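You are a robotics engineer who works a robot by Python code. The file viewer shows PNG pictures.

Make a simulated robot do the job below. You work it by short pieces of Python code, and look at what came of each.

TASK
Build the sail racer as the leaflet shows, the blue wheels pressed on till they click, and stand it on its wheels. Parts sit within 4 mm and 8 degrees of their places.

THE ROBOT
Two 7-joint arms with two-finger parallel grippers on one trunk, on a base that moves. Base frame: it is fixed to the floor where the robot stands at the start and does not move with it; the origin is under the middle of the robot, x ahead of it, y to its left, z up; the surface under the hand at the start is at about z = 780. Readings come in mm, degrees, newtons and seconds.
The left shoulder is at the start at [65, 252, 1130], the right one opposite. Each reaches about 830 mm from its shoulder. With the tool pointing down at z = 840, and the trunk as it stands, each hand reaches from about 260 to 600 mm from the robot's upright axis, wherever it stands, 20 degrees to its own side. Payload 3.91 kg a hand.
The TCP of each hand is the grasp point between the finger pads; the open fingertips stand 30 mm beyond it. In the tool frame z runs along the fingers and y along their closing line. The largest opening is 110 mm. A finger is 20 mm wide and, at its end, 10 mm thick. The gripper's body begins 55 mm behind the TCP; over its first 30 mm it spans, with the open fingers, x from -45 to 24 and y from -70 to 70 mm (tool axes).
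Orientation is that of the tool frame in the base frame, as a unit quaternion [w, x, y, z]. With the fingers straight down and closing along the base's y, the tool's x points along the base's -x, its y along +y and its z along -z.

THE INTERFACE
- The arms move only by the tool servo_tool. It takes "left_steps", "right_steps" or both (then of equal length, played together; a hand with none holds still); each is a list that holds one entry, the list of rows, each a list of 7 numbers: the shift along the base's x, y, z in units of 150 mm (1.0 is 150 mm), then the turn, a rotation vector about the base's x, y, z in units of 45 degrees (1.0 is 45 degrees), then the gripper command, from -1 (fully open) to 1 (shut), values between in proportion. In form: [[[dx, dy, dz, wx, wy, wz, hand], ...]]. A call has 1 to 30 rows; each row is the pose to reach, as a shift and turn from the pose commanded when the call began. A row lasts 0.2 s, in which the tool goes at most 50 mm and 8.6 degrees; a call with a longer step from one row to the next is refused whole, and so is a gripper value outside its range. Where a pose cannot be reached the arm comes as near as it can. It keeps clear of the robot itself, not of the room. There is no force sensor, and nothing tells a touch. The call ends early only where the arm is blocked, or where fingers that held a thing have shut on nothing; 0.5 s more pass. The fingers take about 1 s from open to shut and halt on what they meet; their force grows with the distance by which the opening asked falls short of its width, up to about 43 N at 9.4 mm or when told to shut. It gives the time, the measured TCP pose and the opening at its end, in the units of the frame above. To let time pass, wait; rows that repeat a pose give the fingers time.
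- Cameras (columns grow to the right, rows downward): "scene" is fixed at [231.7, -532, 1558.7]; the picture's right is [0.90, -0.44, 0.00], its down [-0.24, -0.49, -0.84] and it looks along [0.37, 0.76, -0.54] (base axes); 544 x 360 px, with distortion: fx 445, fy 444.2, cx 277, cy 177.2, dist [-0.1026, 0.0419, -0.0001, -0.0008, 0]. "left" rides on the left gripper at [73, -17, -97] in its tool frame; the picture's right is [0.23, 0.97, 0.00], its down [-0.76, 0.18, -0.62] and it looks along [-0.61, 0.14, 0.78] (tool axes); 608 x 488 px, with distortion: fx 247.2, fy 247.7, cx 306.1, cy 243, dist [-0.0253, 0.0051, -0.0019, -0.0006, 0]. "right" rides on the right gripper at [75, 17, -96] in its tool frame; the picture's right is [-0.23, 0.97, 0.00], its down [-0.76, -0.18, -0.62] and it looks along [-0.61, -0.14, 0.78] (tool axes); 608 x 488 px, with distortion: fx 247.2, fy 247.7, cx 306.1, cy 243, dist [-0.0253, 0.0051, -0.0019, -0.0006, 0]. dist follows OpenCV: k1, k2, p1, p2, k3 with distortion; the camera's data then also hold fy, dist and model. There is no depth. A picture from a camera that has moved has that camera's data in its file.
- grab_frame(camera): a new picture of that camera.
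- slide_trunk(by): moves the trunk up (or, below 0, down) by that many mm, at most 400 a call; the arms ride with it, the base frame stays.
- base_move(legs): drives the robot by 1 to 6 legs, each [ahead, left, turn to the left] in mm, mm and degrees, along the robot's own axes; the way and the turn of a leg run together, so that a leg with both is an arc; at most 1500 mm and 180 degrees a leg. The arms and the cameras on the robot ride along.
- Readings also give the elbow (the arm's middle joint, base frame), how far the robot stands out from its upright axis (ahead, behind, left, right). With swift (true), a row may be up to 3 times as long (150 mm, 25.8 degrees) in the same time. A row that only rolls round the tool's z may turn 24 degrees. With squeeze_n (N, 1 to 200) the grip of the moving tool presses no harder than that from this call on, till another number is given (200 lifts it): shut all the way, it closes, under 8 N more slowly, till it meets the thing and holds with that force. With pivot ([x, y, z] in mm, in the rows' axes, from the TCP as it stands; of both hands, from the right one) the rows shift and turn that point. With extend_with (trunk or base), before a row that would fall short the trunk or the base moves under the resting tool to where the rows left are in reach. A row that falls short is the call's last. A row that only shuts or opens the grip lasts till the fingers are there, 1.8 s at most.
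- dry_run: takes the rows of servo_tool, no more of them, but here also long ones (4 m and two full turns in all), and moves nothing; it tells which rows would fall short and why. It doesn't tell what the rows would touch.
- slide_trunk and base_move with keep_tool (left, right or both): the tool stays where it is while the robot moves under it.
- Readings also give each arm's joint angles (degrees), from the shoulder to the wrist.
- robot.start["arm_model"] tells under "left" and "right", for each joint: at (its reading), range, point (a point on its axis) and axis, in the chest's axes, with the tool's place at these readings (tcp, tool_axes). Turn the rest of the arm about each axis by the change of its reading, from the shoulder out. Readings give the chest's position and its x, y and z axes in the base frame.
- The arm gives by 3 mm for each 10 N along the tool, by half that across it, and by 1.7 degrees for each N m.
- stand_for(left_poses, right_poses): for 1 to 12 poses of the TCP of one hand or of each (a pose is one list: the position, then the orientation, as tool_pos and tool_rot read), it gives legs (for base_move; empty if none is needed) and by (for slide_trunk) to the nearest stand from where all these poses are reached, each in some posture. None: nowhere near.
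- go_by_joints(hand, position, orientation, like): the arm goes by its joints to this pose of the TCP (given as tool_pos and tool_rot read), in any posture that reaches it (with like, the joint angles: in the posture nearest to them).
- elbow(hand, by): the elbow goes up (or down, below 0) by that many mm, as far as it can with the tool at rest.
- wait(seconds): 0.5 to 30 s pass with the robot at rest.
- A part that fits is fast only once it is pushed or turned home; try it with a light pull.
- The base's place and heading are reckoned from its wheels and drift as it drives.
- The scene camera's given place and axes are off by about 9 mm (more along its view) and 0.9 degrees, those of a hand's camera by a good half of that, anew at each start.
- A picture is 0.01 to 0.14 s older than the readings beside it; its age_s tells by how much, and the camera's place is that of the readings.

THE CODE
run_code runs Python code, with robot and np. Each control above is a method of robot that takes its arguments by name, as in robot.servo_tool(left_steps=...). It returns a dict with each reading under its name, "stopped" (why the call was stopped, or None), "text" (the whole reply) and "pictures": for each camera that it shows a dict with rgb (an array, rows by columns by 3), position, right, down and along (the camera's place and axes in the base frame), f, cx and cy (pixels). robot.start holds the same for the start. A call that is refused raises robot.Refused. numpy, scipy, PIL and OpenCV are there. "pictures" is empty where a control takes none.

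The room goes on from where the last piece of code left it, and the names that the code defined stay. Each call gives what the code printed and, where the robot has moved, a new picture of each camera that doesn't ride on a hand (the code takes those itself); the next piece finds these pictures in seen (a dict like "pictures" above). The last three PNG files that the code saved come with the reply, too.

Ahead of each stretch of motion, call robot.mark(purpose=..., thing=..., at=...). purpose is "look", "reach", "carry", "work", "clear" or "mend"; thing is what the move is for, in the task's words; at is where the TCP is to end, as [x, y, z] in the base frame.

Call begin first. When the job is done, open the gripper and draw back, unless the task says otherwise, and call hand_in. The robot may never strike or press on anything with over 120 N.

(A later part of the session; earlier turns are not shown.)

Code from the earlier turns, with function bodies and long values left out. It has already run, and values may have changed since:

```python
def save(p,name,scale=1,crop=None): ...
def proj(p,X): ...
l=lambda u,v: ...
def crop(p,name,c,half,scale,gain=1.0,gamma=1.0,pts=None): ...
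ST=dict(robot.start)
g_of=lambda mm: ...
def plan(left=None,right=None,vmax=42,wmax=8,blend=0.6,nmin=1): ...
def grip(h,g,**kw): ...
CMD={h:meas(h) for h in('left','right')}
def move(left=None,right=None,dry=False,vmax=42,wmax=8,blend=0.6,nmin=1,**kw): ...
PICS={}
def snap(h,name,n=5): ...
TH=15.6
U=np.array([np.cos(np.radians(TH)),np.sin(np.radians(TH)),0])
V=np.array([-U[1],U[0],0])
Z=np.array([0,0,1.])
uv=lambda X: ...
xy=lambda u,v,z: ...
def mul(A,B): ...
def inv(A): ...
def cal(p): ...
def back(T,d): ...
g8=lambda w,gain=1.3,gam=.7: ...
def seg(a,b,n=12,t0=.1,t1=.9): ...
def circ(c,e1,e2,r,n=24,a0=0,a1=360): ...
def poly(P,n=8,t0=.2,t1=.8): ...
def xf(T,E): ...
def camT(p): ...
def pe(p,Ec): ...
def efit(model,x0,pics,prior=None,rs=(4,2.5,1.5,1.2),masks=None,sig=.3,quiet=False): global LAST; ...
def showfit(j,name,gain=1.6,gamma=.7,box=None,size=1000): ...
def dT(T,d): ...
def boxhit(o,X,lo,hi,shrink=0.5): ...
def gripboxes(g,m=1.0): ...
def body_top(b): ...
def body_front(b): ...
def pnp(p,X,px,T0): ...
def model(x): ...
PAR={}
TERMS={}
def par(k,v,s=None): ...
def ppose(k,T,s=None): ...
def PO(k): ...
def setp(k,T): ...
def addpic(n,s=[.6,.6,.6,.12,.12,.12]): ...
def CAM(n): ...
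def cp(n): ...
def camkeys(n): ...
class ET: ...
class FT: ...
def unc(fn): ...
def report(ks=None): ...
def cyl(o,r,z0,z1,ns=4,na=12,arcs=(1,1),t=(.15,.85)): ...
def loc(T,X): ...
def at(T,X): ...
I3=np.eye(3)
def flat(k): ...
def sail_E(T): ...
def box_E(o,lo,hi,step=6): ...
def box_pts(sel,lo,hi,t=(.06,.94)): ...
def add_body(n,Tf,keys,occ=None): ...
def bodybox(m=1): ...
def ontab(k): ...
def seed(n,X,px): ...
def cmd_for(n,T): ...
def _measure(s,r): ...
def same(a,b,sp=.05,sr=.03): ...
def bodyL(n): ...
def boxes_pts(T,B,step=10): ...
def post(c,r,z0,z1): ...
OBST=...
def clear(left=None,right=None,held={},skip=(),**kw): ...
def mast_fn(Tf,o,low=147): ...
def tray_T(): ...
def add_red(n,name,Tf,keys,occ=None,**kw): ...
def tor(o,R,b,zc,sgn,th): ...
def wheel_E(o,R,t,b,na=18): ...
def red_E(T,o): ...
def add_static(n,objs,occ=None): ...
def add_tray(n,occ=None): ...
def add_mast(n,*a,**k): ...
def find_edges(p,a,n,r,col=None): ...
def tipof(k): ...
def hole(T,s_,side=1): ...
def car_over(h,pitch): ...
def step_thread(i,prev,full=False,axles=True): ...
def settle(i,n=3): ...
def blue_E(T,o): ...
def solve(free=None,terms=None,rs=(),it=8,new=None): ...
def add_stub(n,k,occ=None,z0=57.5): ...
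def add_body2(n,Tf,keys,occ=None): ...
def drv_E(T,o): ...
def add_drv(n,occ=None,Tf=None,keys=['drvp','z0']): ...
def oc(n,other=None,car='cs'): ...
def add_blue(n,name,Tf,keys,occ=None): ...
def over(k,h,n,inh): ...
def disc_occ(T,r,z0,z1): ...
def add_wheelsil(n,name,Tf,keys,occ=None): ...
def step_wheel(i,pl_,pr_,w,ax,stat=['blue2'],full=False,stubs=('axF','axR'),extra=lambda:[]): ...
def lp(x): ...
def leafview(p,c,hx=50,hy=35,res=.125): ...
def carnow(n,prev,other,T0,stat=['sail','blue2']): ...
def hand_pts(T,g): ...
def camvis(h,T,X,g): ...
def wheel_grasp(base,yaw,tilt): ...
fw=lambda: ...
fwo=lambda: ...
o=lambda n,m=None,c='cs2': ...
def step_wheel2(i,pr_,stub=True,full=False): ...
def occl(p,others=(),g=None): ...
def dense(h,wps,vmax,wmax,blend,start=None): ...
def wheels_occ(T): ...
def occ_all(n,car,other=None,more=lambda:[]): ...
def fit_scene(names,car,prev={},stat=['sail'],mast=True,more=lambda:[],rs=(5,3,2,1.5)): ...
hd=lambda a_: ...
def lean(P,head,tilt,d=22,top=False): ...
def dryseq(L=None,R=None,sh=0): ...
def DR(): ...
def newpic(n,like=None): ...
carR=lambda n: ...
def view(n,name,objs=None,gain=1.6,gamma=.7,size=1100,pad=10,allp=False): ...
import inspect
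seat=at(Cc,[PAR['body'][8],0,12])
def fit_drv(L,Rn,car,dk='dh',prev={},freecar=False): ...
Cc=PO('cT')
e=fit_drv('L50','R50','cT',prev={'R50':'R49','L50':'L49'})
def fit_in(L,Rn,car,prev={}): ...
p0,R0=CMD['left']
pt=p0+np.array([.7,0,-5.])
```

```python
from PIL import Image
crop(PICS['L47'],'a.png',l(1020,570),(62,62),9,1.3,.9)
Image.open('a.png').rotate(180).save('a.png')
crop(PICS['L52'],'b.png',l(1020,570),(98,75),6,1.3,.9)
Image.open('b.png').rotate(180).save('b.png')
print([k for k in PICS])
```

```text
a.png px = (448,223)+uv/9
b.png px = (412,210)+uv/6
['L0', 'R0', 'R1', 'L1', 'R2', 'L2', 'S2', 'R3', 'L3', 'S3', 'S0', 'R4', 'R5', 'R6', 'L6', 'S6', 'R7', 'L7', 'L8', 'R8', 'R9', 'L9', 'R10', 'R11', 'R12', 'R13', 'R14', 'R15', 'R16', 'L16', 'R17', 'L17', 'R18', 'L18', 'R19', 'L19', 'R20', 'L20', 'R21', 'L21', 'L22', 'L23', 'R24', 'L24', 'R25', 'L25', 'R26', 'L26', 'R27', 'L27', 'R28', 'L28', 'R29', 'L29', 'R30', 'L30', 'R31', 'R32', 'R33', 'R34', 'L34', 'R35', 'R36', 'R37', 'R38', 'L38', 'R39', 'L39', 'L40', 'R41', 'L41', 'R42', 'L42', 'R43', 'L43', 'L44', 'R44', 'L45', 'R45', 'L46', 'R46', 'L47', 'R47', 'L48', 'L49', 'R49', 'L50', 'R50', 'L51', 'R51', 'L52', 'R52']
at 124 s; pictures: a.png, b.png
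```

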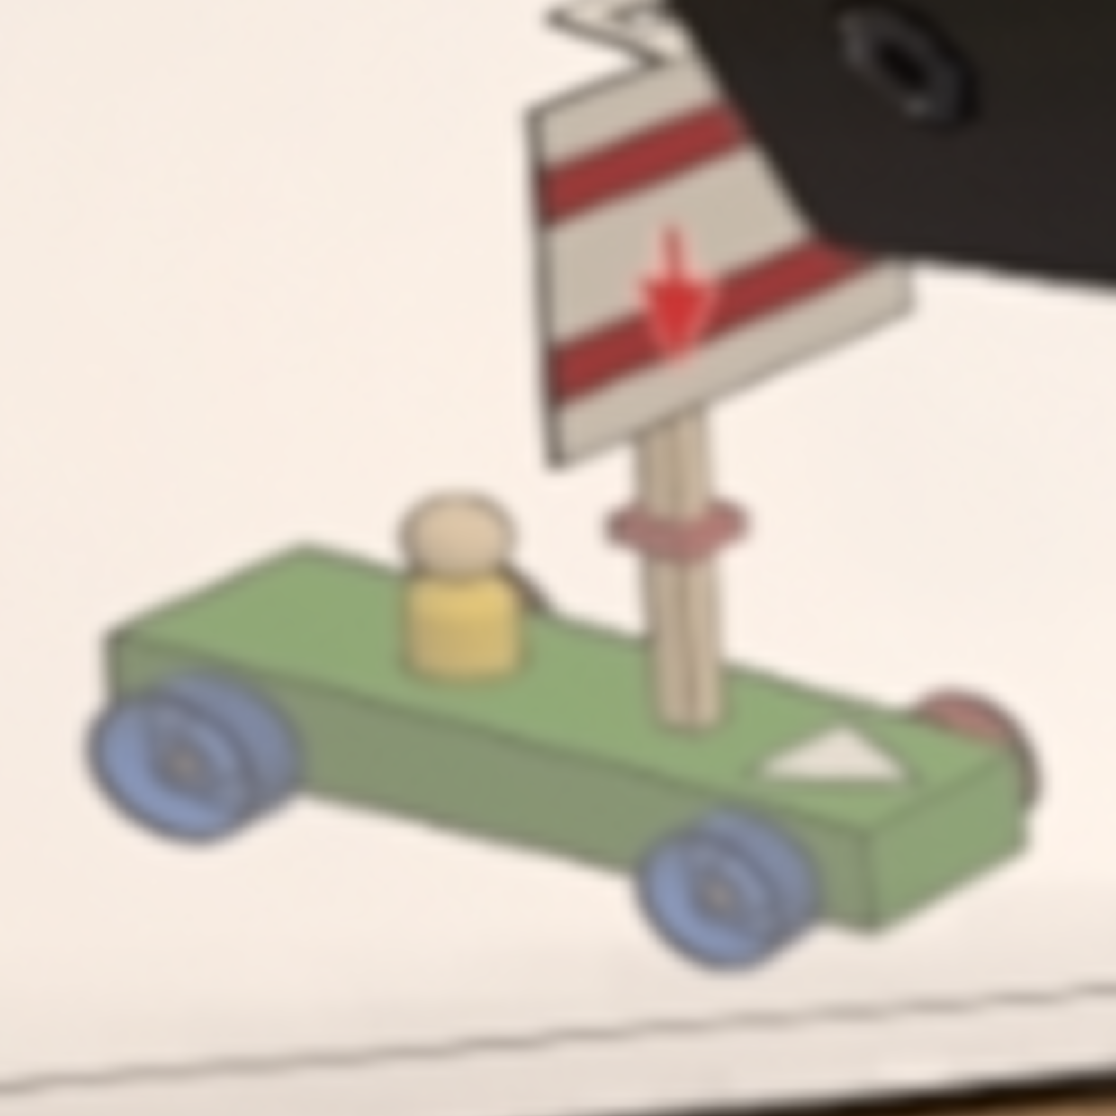

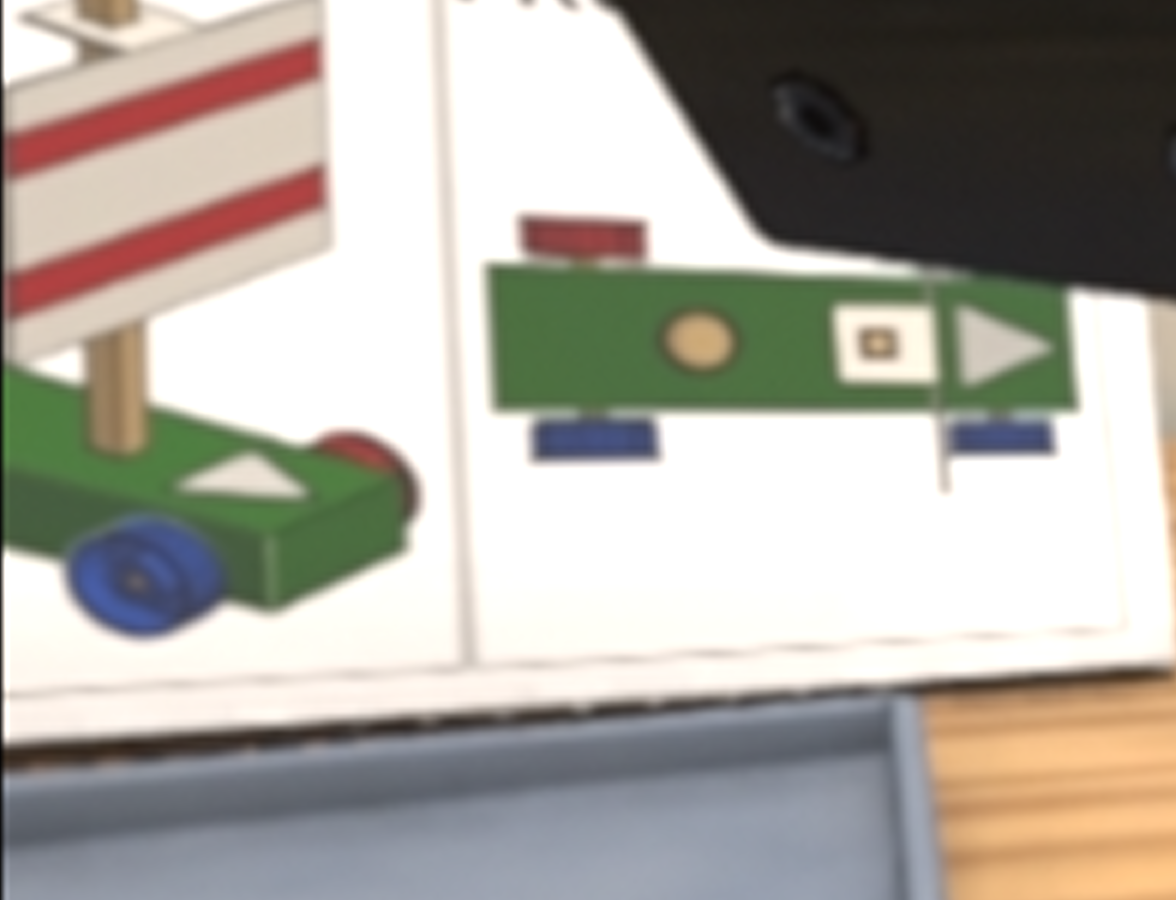

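```python
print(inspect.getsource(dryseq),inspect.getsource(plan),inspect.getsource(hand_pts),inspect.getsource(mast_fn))
M=PO('mastp');print(M,PAR['mast'],np.degrees(np.arctan2(M[1][1,0],M[1][0,0]))-TH, uv(M[0]))
OBST['driver']=boxes_pts((seat-10*Z,I3),[([-9,-9,0],[9,9,45])])
Pm=at(M,[0,0,-74]);Gm=lean(Pm,2,35)
p0,R0=CMD['left']
wp=[(p0+4.5*Z,R0,g_of(34),3),(back((p0+12*Z,R0),45)[0],R0),(xy(400,260,935),lean(Pm,-15,35)[1]),(back(Gm,50)[0]-25*U-12*V,Gm[1]),(back(Gm,45)[0],Gm[1])]
clear(left=wp);r=move(left=wp+[Gm],dry=True)
```

```text
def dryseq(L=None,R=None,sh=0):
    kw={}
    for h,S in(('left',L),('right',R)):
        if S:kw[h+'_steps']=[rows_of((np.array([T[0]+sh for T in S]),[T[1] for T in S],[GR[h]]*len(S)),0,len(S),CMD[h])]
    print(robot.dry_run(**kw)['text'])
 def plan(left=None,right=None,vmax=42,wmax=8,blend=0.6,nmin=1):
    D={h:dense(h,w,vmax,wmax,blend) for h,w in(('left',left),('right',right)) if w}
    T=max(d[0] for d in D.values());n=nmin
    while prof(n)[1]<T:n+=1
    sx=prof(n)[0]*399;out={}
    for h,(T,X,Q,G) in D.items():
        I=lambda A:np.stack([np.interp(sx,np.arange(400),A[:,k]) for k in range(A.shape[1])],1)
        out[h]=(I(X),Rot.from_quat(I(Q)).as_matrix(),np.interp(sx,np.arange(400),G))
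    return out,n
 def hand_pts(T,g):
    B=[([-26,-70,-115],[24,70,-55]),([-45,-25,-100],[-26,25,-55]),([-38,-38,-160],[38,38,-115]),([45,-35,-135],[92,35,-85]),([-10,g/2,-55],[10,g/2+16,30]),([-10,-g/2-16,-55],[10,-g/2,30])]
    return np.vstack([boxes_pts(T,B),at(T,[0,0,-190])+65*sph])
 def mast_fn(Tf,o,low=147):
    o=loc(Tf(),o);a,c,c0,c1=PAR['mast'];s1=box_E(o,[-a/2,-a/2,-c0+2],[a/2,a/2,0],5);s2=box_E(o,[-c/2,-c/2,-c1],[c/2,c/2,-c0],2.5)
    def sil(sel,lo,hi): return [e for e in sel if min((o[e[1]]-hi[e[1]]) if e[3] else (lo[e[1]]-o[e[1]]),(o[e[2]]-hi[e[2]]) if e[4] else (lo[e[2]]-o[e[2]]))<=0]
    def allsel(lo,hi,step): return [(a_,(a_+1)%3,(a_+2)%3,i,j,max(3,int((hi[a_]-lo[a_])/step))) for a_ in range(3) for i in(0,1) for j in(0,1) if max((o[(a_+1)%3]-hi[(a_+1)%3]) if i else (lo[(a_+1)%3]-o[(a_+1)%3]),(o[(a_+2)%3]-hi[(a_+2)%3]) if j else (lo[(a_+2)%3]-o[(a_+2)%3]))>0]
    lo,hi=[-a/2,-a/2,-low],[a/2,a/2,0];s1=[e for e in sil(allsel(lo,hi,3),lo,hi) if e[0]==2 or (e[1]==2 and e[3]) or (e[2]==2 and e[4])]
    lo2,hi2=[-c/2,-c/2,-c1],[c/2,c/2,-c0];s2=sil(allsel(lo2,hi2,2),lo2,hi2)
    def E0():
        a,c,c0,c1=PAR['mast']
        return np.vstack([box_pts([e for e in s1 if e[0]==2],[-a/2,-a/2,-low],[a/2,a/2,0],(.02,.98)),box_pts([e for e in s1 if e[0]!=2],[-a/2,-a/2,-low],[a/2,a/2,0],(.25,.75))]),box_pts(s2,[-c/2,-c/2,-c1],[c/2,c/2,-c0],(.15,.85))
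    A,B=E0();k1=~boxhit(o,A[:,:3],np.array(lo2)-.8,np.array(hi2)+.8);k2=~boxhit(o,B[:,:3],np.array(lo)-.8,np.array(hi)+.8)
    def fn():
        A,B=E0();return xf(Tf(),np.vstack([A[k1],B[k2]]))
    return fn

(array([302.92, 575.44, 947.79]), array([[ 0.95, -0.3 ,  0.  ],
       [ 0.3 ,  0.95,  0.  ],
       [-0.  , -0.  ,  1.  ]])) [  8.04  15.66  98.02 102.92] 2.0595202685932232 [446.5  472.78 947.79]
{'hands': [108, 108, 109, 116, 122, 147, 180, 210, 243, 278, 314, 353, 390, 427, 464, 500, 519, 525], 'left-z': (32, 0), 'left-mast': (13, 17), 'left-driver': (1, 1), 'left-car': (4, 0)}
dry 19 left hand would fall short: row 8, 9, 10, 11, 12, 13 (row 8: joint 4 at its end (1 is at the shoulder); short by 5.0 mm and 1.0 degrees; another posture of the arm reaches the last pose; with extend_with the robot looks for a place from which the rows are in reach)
at 124 s; pictures: scene
```

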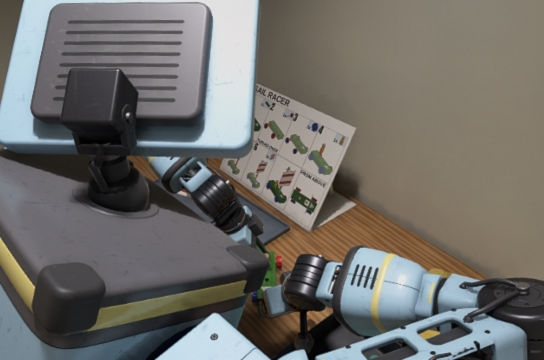

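```python
Rm=lambda h,t:lean(Pm,h,t)[1]
wp=[(p0+4.5*Z,R0,g_of(34),3),(p0+42*Z-12*R0[:,2],R0),(xy(505,190,895),Rm(-25,30)),(xy(425,340,905),Rm(-10,33)),(back(Gm,45)[0]-18*U-25*V-5*Z,Gm[1]),(back(Gm,45)[0],Gm[1])]
clear(left=wp);r=move(left=wp+[Gm],dry=True)
Cc=PO('cT');mh=at(Cc,[PAR['body'][6],0,12]);print(mh,uv(mh),uv(Gm[0]))
Gi=lean(mh+(163-74+12)*Z,-38,35);print(uv(Gi[0]))
wc=[(Gm[0]+40*Z,Gm[1]),(xy(500,330,930),Rm(-12,35)),(xy(550,150,935),Rm(-30,35)),(Gi[0]+8*Z,Gi[1]),Gi,(Gi[0]-35*Z,Gi[1])]
r=move(left=wp+[Gm]+wc,dry=True)
```

```text
{'hands': [108, 108, 109, 114, 119, 144, 178, 214, 246, 278, 309, 342, 377, 413, 450, 487, 513, 525], 'left-z': (32, 0), 'left-mast': (13, 17), 'left-driver': (1, 1), 'left-car': (4, 0)}
dry 19 every row is in reach
[521.36 116.13 810.21] [533.38 -28.35 810.21] [433.75 472.33 891.81]
[523.44 -20.58 929.23]
dry 33 every row is in reach
at 124 s; pictures: scene
```

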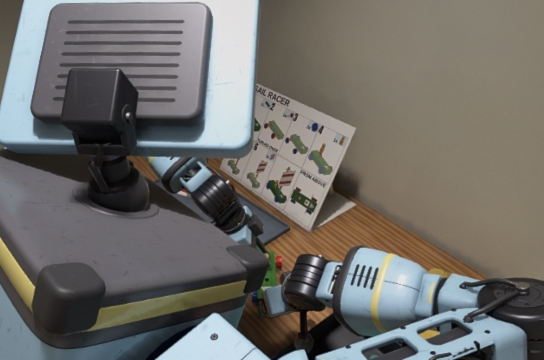

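```python
robot.mark(purpose='clear',thing='driver',at=(p0+4.3*Z).tolist())
move(left=[(p0+4.3*Z,R0,g_of(36),3)])
assert ST['left_finger_gap']>28
robot.mark(purpose='reach',thing='mast',at=Gm[0].tolist())
move(left=wp[1:])
snap('left','L53');snap('right','R53')
save(PICS['L53'],'a.png',2); crop(PICS['R53'],'b.png',(322,215),(60,60),8,1.4,.8)
```

```text
left rows 5 cmd [528.72 164.5  848.46] meas-cmd [-2.02 -2.8  -1.36] [ 0.03 -0.21  0.45]
left [526.7, 161.7, 847.1] [0.258, 0.19, 0.946, -0.048] gap 35.5 q [-55.0, 136.6, 57.3, 124.5, 50.7, -43.8, 56.0] elb [283.7, 424.1, 1151.1]
left rows 15 cmd [266.15 563.77 928.67] meas-cmd [-2.05 -1.07 -0.07] [-0.28  0.1   0.05]
left [264.1, 562.7, 928.6] [0.296, -0.147, 0.943, 0.044] gap 35.5 q [-34.7, 59.3, 67.1, 114.6, 82.5, -62.6, -7.4] elb [-106.5, 378.3, 1050.6]
L53 camtcp-cmd [-2.94  0.33  0.08] [-38.   2.   8.] fk-cmd [-2.19 -0.3  -0.97]
R53 camtcp-cmd [-1.08 -2.37 -1.12] [-20. -35.  42.] fk-cmd [-0.11 -1.33 -0.57]
b.png px = (262,155)+uv/8
at 129 s; pictures: scene, a.png, b.png
```

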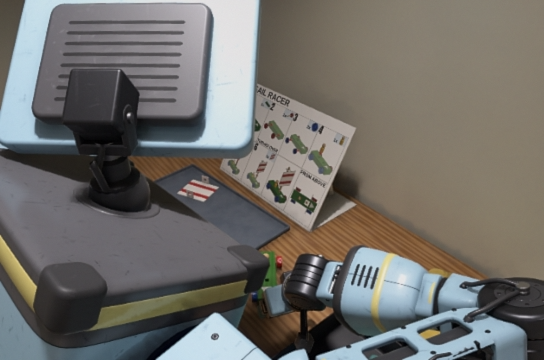

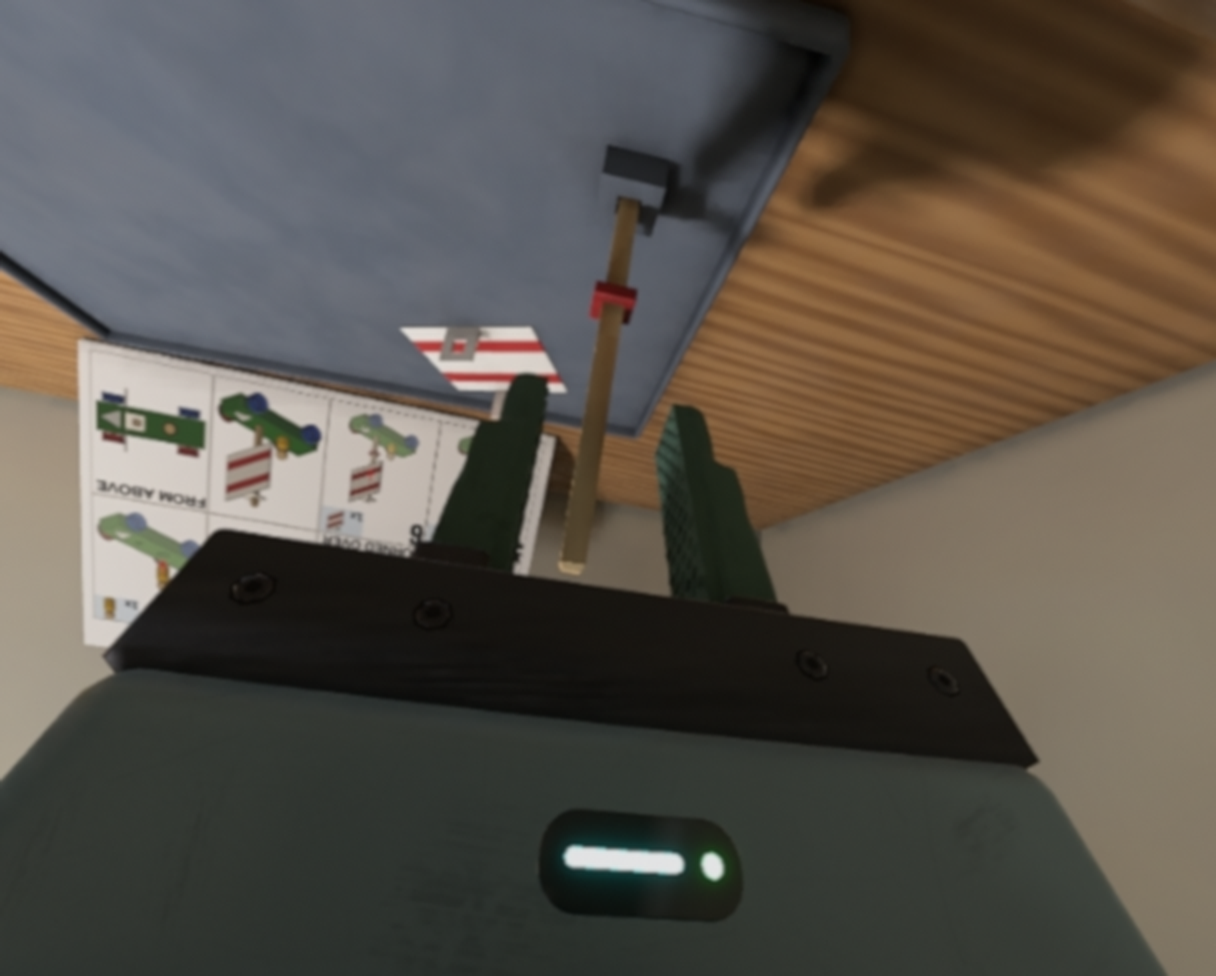

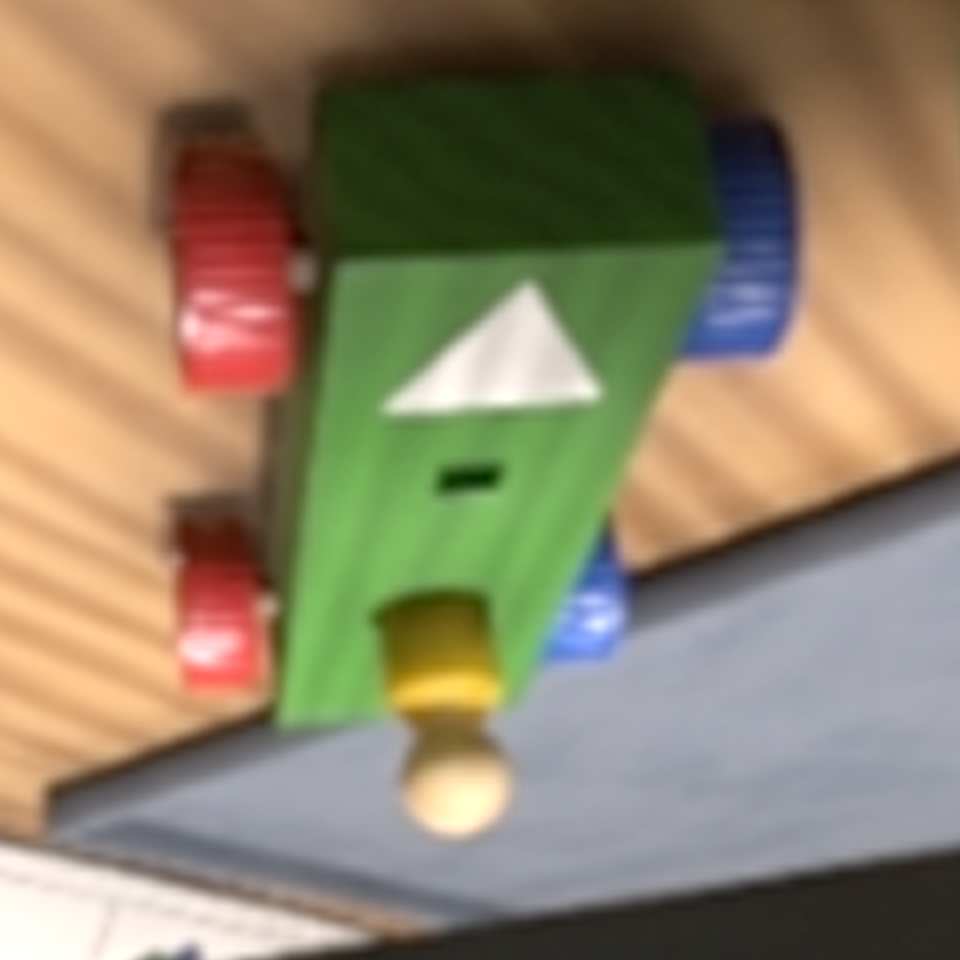

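```python
newpic('L53');ks=add_static('L53',['sail'])+add_tray('L53')+add_mast('L53')
solve(['t_L53'],rs=(4,2.5,1.5),new=ks);report(ks);print(PAR['t_L53'])
solve(['t_L53','mastp','mast'],rs=(1.5,),new=ks);report(ks);print(PAR['t_L53'],PO('mastp'),PAR['mast'])
M=PO('mastp');Pm=at(M,[0,0,-74]);yawm=np.degrees(np.arctan2(M[1][1,0],M[1][0,0]))-TH;print(yawm,loc(PO('t_L53'),Pm))
view('L53','a.png',['mast','sail'],pad=30)
Gm=lean(Pm,yawm,35);Gc=cmd_for('L53',Gm);print(Gc[0]-Gm[0])
wc=[(Gc[0]+40*Z,Gc[1]),(xy(500,330,930),Rm(-12,35)),(xy(550,150,935),Rm(-30,35)),(Gi[0]+8*Z,Gi[1]),Gi,(Gi[0]-35*Z,Gi[1])]
r=move(left=[Gc]+wc,dry=True)
```

```text
{('L53', 'sail'): (71, 0.12), ('L53', 'tray'): (72, 0.34), ('L53', 'mast'): (122, 0.28)}
[ 0.98  1.6  -0.58 -0.17 -0.01 -0.12]
{('L53', 'sail'): (71, 0.12), ('L53', 'tray'): (72, 0.35), ('L53', 'mast'): (122, 0.24)}
[ 0.96  1.55 -0.54 -0.17 -0.   -0.11] (array([302.89, 575.41, 947.87]), array([[ 0.95, -0.31,  0.  ],
       [ 0.31,  0.95,  0.  ],
       [-0.  , -0.  ,  1.  ]])) [  8.01  15.66  98.05 103.08]
2.2822379600410425 [-0.63 -1.03 66.53]
a.png px = (171,74)+uv/4
[ 0.5  -1.38  0.54]
dry 17 every row is in reach
at 129 s; pictures: scene, a.png
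```

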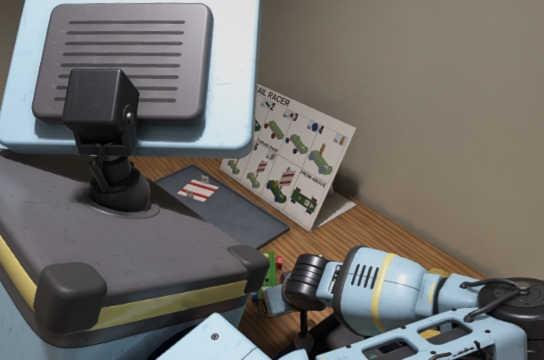

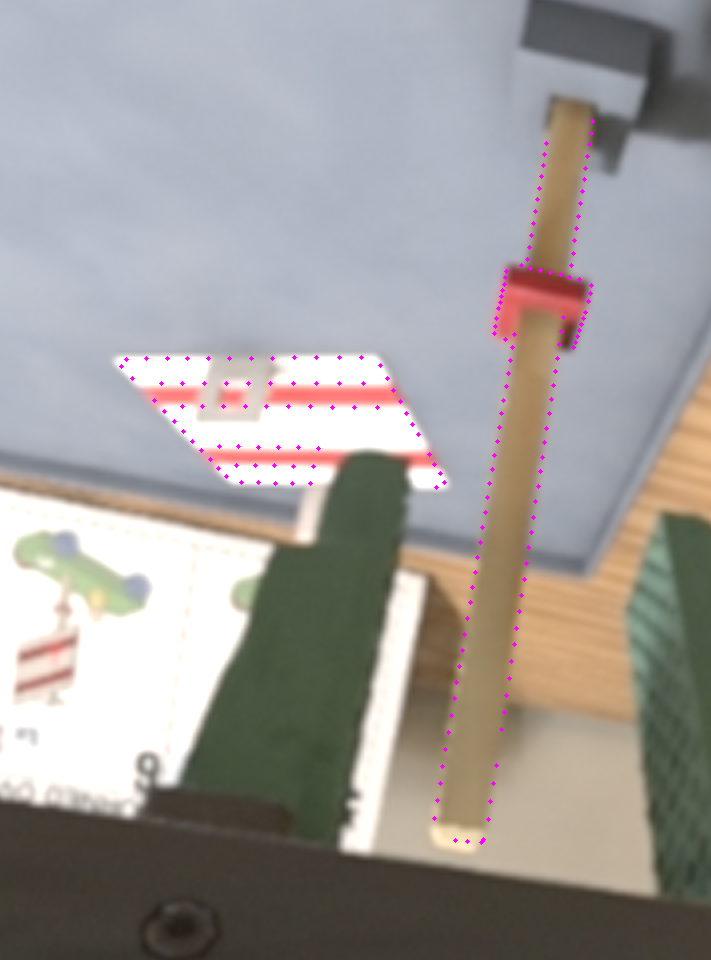

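```python
robot.mark(purpose='reach',thing='mast',at=Gc[0].tolist())
move(left=[(Gc[0],Gc[1],g_of(26))],vmax=20)
grip('left',1)
snap('left','L54');newpic('L54','L53')
ks=add_static('L54',['sail'])+add_tray('L54')
solve(['t_L54'],rs=(4,2.5,1.5),new=ks)
ppose('mh',mul(inv(PO('t_L54')),PO('mastp')),[3,3,3,2,2,2])
ks+=add_mast('L54',None,lambda:mul(PO('t_L54'),PO('mh')),['mh'])
solve(['mh'],rs=(4,2.5,1.5),new=ks);report(ks);print(PAR['t_L54'],PAR['mh'],mul(PO('t_L54'),PO('mh')),at(PO('mh'),[0,0,-74]))
view('L54','a.png',['mast','sail'],pad=30)
```

```text
left rows 4 cmd [291.27 570.1  892.43] meas-cmd [-4.27 -3.3  -0.13] [-0.39  0.07  0.08]
left [287.0, 566.8, 892.3] [0.297, -0.149, 0.942, 0.048] gap 27.6 q [-33.4, 63.2, 58.2, 111.8, 78.6, -54.9, -4.4] elb [-91.6, 394.1, 1055.7]
left [287.1, 566.8, 892.1] [0.297, -0.149, 0.942, 0.048] gap 7.1 q [-33.4, 63.2, 58.1, 111.8, 78.6, -54.8, -4.3] elb [-91.6, 394.1, 1055.7]
L54 camtcp-cmd [-3.49  0.55  0.53] [-41. -14.  27.] fk-cmd [-2.57 -2.05 -1.4 ]
{('L54', 'sail'): (79, 0.13), ('L54', 'tray'): (58, 0.45), ('L54', 'mast'): (62, 0.12)}
[ 1.25  0.18 -0.22  0.11 -0.09  0.06] [ 1.88 -2.52 -1.65 -1.45 -0.89 -0.96] (array([301.32, 572.24, 948.13]), array([[ 0.94, -0.33, -0.01],
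       [ 0.33,  0.94, -0.01],
       [ 0.01,  0.01,  1.  ]])) [-0.14  0.14 22.34]
a.png px = (159,87)+uv/4
at 131 s; pictures: scene, a.png
```

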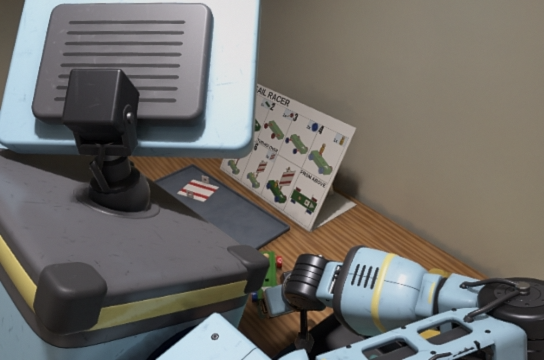

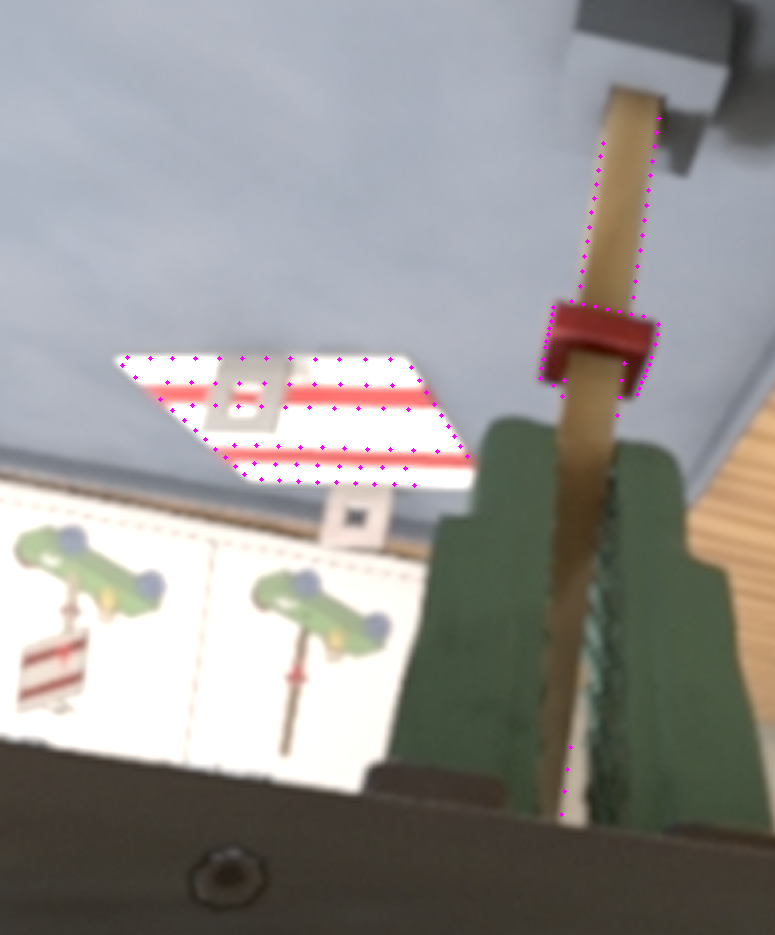

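```python
p0,R0=CMD['left'];d0=np.array([1.2,1.0,0])
Gi=lean(mh+(163-74+15)*Z,-38,35)
wc=[(p0+d0+14*Z,R0,None,3),(p0+d0+42*Z,R0),(xy(500,330,935),Rm(-12,35)),(xy(525,150,950),Rm(-30,35)),(Gi[0]+14*Z+45*hd(142),Gi[1]),(Gi[0]+10*Z,Gi[1]),Gi]
MB=[([-4,-4,-164],[4,4,0]),([-8,-8,-103],[8,8,-98])]
clear(left=wc,held={'left':(PO('mh'),MB)},skip=('mast',));r=move(left=wc,dry=True)
pl,n=plan(wc,None)
for i in range(n):print(uv(at(mul((pl['left'][0][i],pl['left'][1][i]),PO('mh')),[0,0,-163])),end=';')
print(uv(seat))
```

```text
{'hands': [515, 516, 517, 517, 506, 478, 446, 414, 383, 350, 315, 280, 245, 209, 174, 140, 110, 90, 82], 'left-z': (4, 0), 'left-driver': (29, 17), 'left-car': (14, 18)}
dry 19 every row is in reach
[448.13 473.18 787.05];[448.49 473.34 790.61];[448.94 473.51 795.64];[450.08 471.86 807.29];[457.01 456.52 823.11];[471.72 423.36 827.3 ];[488.16 386.08 827.58];[503.88 348.48 827.92];[515.07 309.7  829.54];[521.3  269.61 832.55];[526.54 229.3  835.82];[531.54 189.   839.07];[533.77 148.94 841.54];[528.01 109.5  841.79];[518.11  70.39 840.87];[509.03  31.73 839.77];[511.75  -2.21 837.35];[526.61 -21.17 830.6 ];[534.85 -28.36 825.02];[561.59   7.74 810.29]
at 131 s; pictures: scene
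```

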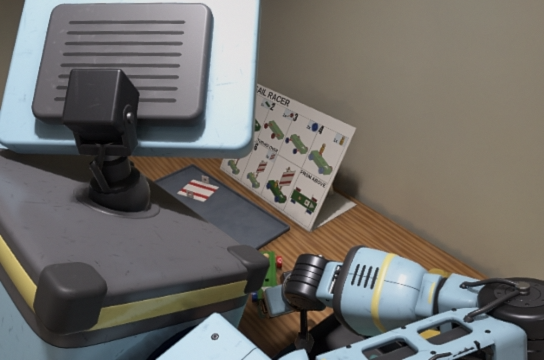

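```python
wc[0]=(p0+d0+20*Z,R0,None,3)
robot.mark(purpose='carry',thing='mast',at=Gi[0].tolist())
move(left=wc)
snap('left','L55');snap('right','R55')
save(PICS['L55'],'a.png',2); crop(PICS['R55'],'b.png',(322,225),(60,60),8,1.4,.8)
```

```text
left rows 18 cmd [509.69 120.94 932.23] meas-cmd [-3.99 -5.54  0.67] [-0.22  0.17  0.19]
left [505.7, 115.4, 932.9] [0.294, 0.183, 0.936, -0.06] gap 7.1 q [-46.8, 137.1, 63.6, 135.8, 53.9, -51.0, 65.2] elb [279.8, 420.2, 1189.1]
L55 camtcp-cmd [-3.08 -2.83  1.87] [-36.  15.  42.] fk-cmd [-2.43 -3.58 -0.1 ]
R55 camtcp-cmd [-1.1  -2.38 -1.36] [-22. -33.  43.] fk-cmd [-1.28 -0.95 -0.88]
b.png px = (262,165)+uv/8
at 135 s; pictures: scene, a.png, b.png
```

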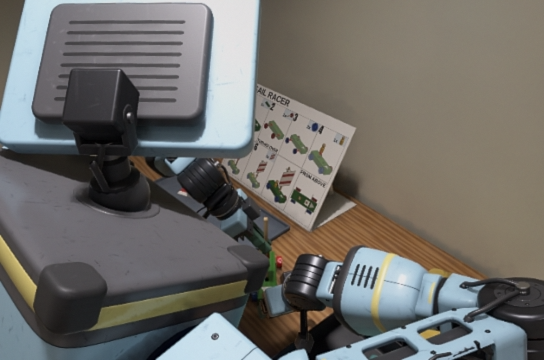

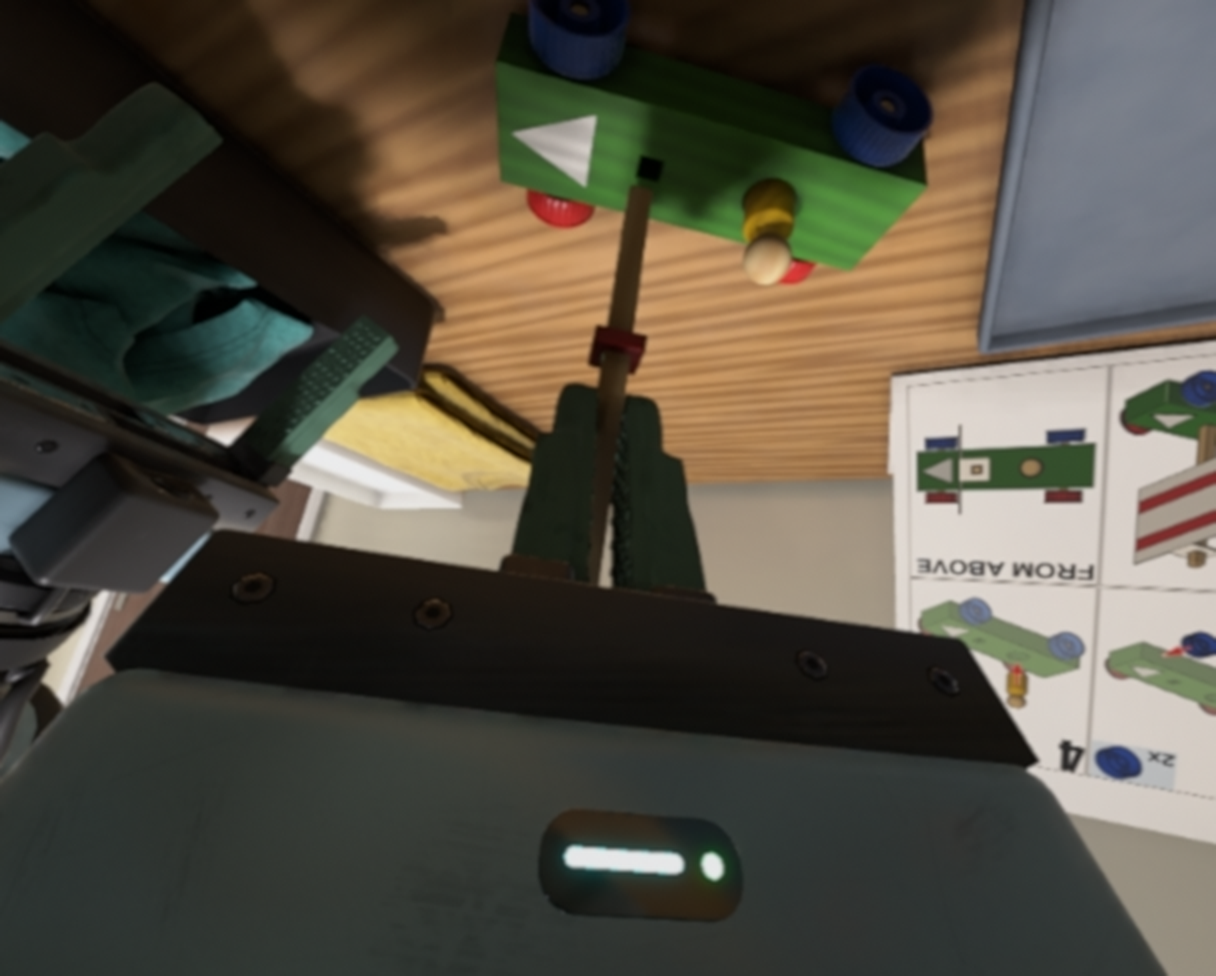

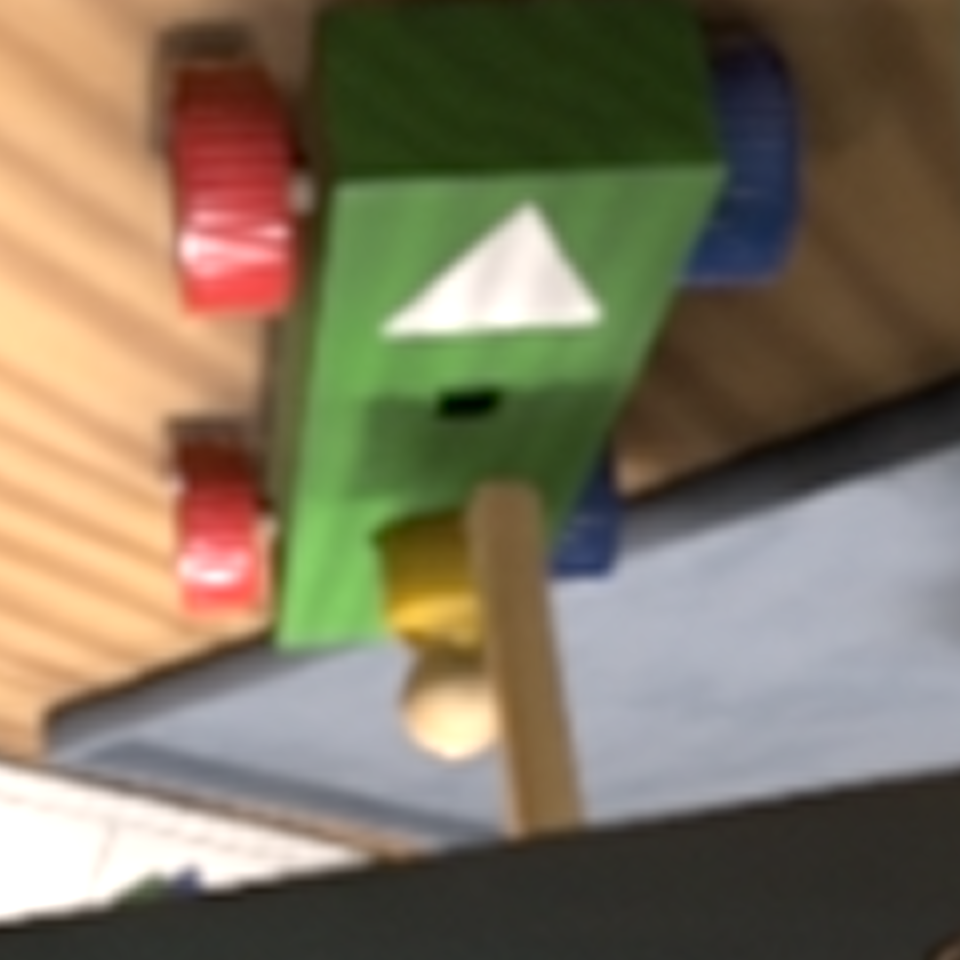

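```python
par('mlen',np.array([163.]),[3.])
def mast_foot_fn(Tf,o):
    o=loc(Tf(),o);a=PAR['mast'][0];Lm=PAR['mlen'][0]
    sel=[e for e in box_E(o,[-a/2,-a/2,-Lm],[a/2,a/2,0],1.0) if e[0]!=2 and not((e[1]==2 and e[3]) or (e[2]==2 and e[4]))]
    def fn():
        a=PAR['mast'][0];return xf(Tf(),box_pts(sel,[-a/2,-a/2,-PAR['mlen'][0]],[a/2,a/2,0],(.25,.75)))
    return fn
def mast_occ(T,m=1.): return [(T,[([-4-m,-4-m,-PAR['mlen'][0]-m],[4+m,4+m,m]),([-8-m,-8-m,-103-m],[8+m,8+m,-98+m])])]
def drv_T(car): return mul(PO(car),(np.array([PAR['body'][8],0,2.]),I3))
def fit_mast(L,Rn,car,prev={},mk='mh',low=161,foot=True):
    names=[L,Rn]
    for n in names:newpic(n,prev.get(n))
    Tf=lambda:mul(PO('t_'+L),PO(mk));dv=lambda:disc_occ(drv_T(car),10.5,9,46);more=lambda:mast_occ(Tf(),1.2)+dv()
    ks=[];ts=['t_'+n for n in names]
    for n,ot in((L,Rn),(Rn,L)):
        o1,o2=occ_all(n,car,ot,more);ks+=add_tray(n,o1)+add_body2(n,lambda:PO(car),[car],o2)
    solve(ts+[car],rs=(5,3,2,1.5),new=ks)
    k2=[]
    for n,ot in((L,Rn),(Rn,L)):
        o1,o2=occ_all(n,car,ot,dv);kk=[mk,'t_'+L] if n!=L else [mk]
        k2+=add_mast(n,o1,Tf,kk,low)
        if foot:TERMS[(n,'foot')]=ET(n,mast_foot_fn(Tf,CAM(n)[0]),kk+['mlen'],o1,sig=.4);k2.append((n,'foot'))
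    solve([mk,'mlen'],rs=(4,3,2,1.5),new=k2);ks+=k2
    solve(ts+[mk,car,'mlen'],rs=(1.5,1.5),new=ks);report(ks)
    def f():
        D=PO(car)[1].T@Tf()[1];return np.r_[loc(PO(car),at(Tf(),[0,0,-PAR['mlen'][0]]))-[PAR['body'][6],0,PAR['body'][2]/2],np.degrees(D[:2,2]),(np.degrees(np.arctan2(D[1,0],D[0,0]))+45)%90-45]
    print('mast foot in hole frame',*unc(f));print([PAR[k] for k in ts+[mk,car,'mlen']],'act-cmd',PO('t_'+L)[0]-PICS[L]['cmd']['left'][0]);return f()
ppose('cU',PO('cT'),[10,10,.3,.2,.2,5])
TERMS[('padsq','mh')]=FT(lambda:np.r_[np.degrees(PO('mh')[1][1,[0,2]])/.4],['mh'])
e=fit_mast('L55','R55','cU',prev={'R55':'R47'})
view('L55','a.png',['body','mast','foot']);view('R55','b.png',['body','mast','foot'])
```

```text
{('L55', 'tray'): (8, 0.26), ('L55', 'body'): (182, 0.14), ('R55', 'tray'): (15, 0.28), ('R55', 'body'): (180, 0.16), ('L55', 'mast'): (70, 0.09), ('L55', 'foot'): (16, 0.23), ('R55', 'mast'): (27, 0.19), ('R55', 'foot'): (16, 0.5)}
mast foot in hole frame [ 2.49 -1.42 15.56 -0.05 -0.22 -0.05] [0.1  0.18 0.22 0.12 0.37 0.31]
[array([ 0.66,  0.65, -1.24,  0.03, -0.07, -0.01]), array([-0.36, -0.54,  0.56,  0.19, -0.03,  0.01]), array([ 2.1 , -2.45, -2.58, -0.64, -0.77, -0.12]), array([ 0.46, -1.6 ,  0.38, -0.07, -0.02,  0.49]), array([162.58])] act-cmd [-1.84 -3.34  0.03]
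a.png px = (237,0)+uv/3
b.png px = (286,154)+uv/8
at 135 s; pictures: a.png, b.png
```

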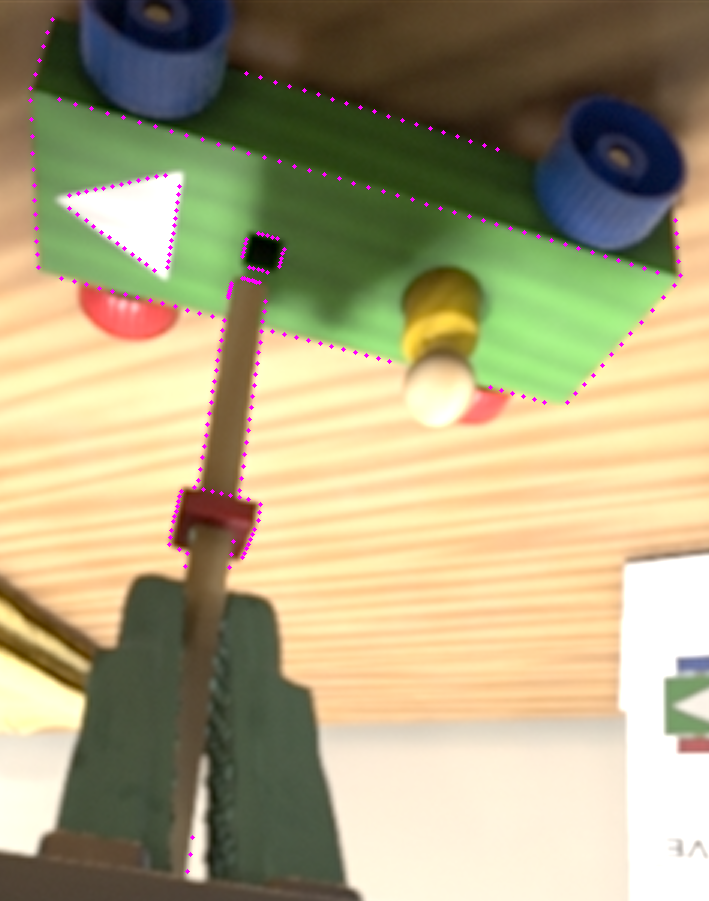

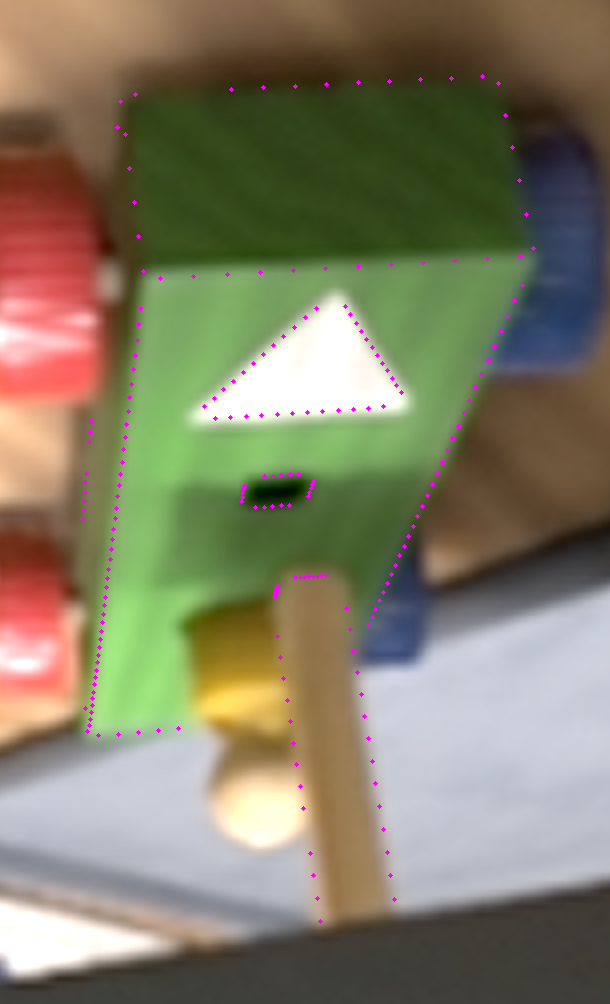

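```python
Cc=PO('cU');p0,R0=CMD['left'];pt=p0+Cc[1]@np.array([-e[0],-e[1],-(e[2]-2.2)])
robot.mark(purpose='carry',thing='mast',at=(pt-20*Z).tolist())
move(left=[(pt+6*Z,R0),(pt,R0)],vmax=3.5)
snap('left','L56');snap('right','R56')
e=fit_mast('L56','R56','cU',prev={'R56':'R55','L56':'L55'})
view('L56','a.png',['foot'],pad=22);view('R56','b.png',['foot'],pad=22)
```

```text
left rows 6 cmd [512.   122.72 918.87] meas-cmd [-2.4  -2.42 -1.17] [-0.15  0.15  0.33]
left [509.6, 120.3, 917.7] [0.294, 0.182, 0.936, -0.059] gap 7.1 q [-48.7, 137.3, 62.6, 134.6, 51.3, -50.1, 65.4] elb [279.6, 422.4, 1181.2]
L56 camtcp-cmd [-1.93 -0.97 -0.94] [-45.  25.  46.] fk-cmd [-1.12 -2.66 -0.86]
R56 camtcp-cmd [-0.98 -2.38 -1.25] [-21. -33.  42.] fk-cmd [-0.66 -1.18 -0.87]
{('L56', 'tray'): (8, 0.19), ('L56', 'body'): (164, 0.16), ('R56', 'tray'): (13, 0.28), ('R56', 'body'): (167, 0.18), ('L56', 'mast'): (70, 0.1), ('L56', 'foot'): (16, 0.2), ('R56', 'mast'): (48, 0.13), ('R56', 'foot'): (16, 0.4)}
mast foot in hole frame [-1.19  0.12  1.58 -0.15  0.3  -0.06] [0.07 0.12 0.16 0.09 0.22 0.27]
[array([ 0.11, -0.75, -0.01,  0.02, -0.06, -0.1 ]), array([-0.31, -0.53,  0.6 ,  0.19, -0.04,  0.04]), array([ 1.35, -2.28, -1.72, -0.56, -0.33, -0.15]), array([ 0.47, -1.6 ,  0.38, -0.09, -0.04,  0.49]), array([161.8])] act-cmd [-1.02 -2.25 -1.07]
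a.png px = (291,71)+uv/16
b.png px = (295,193)+uv/16
at 136 s; pictures: scene, a.png, b.png
```

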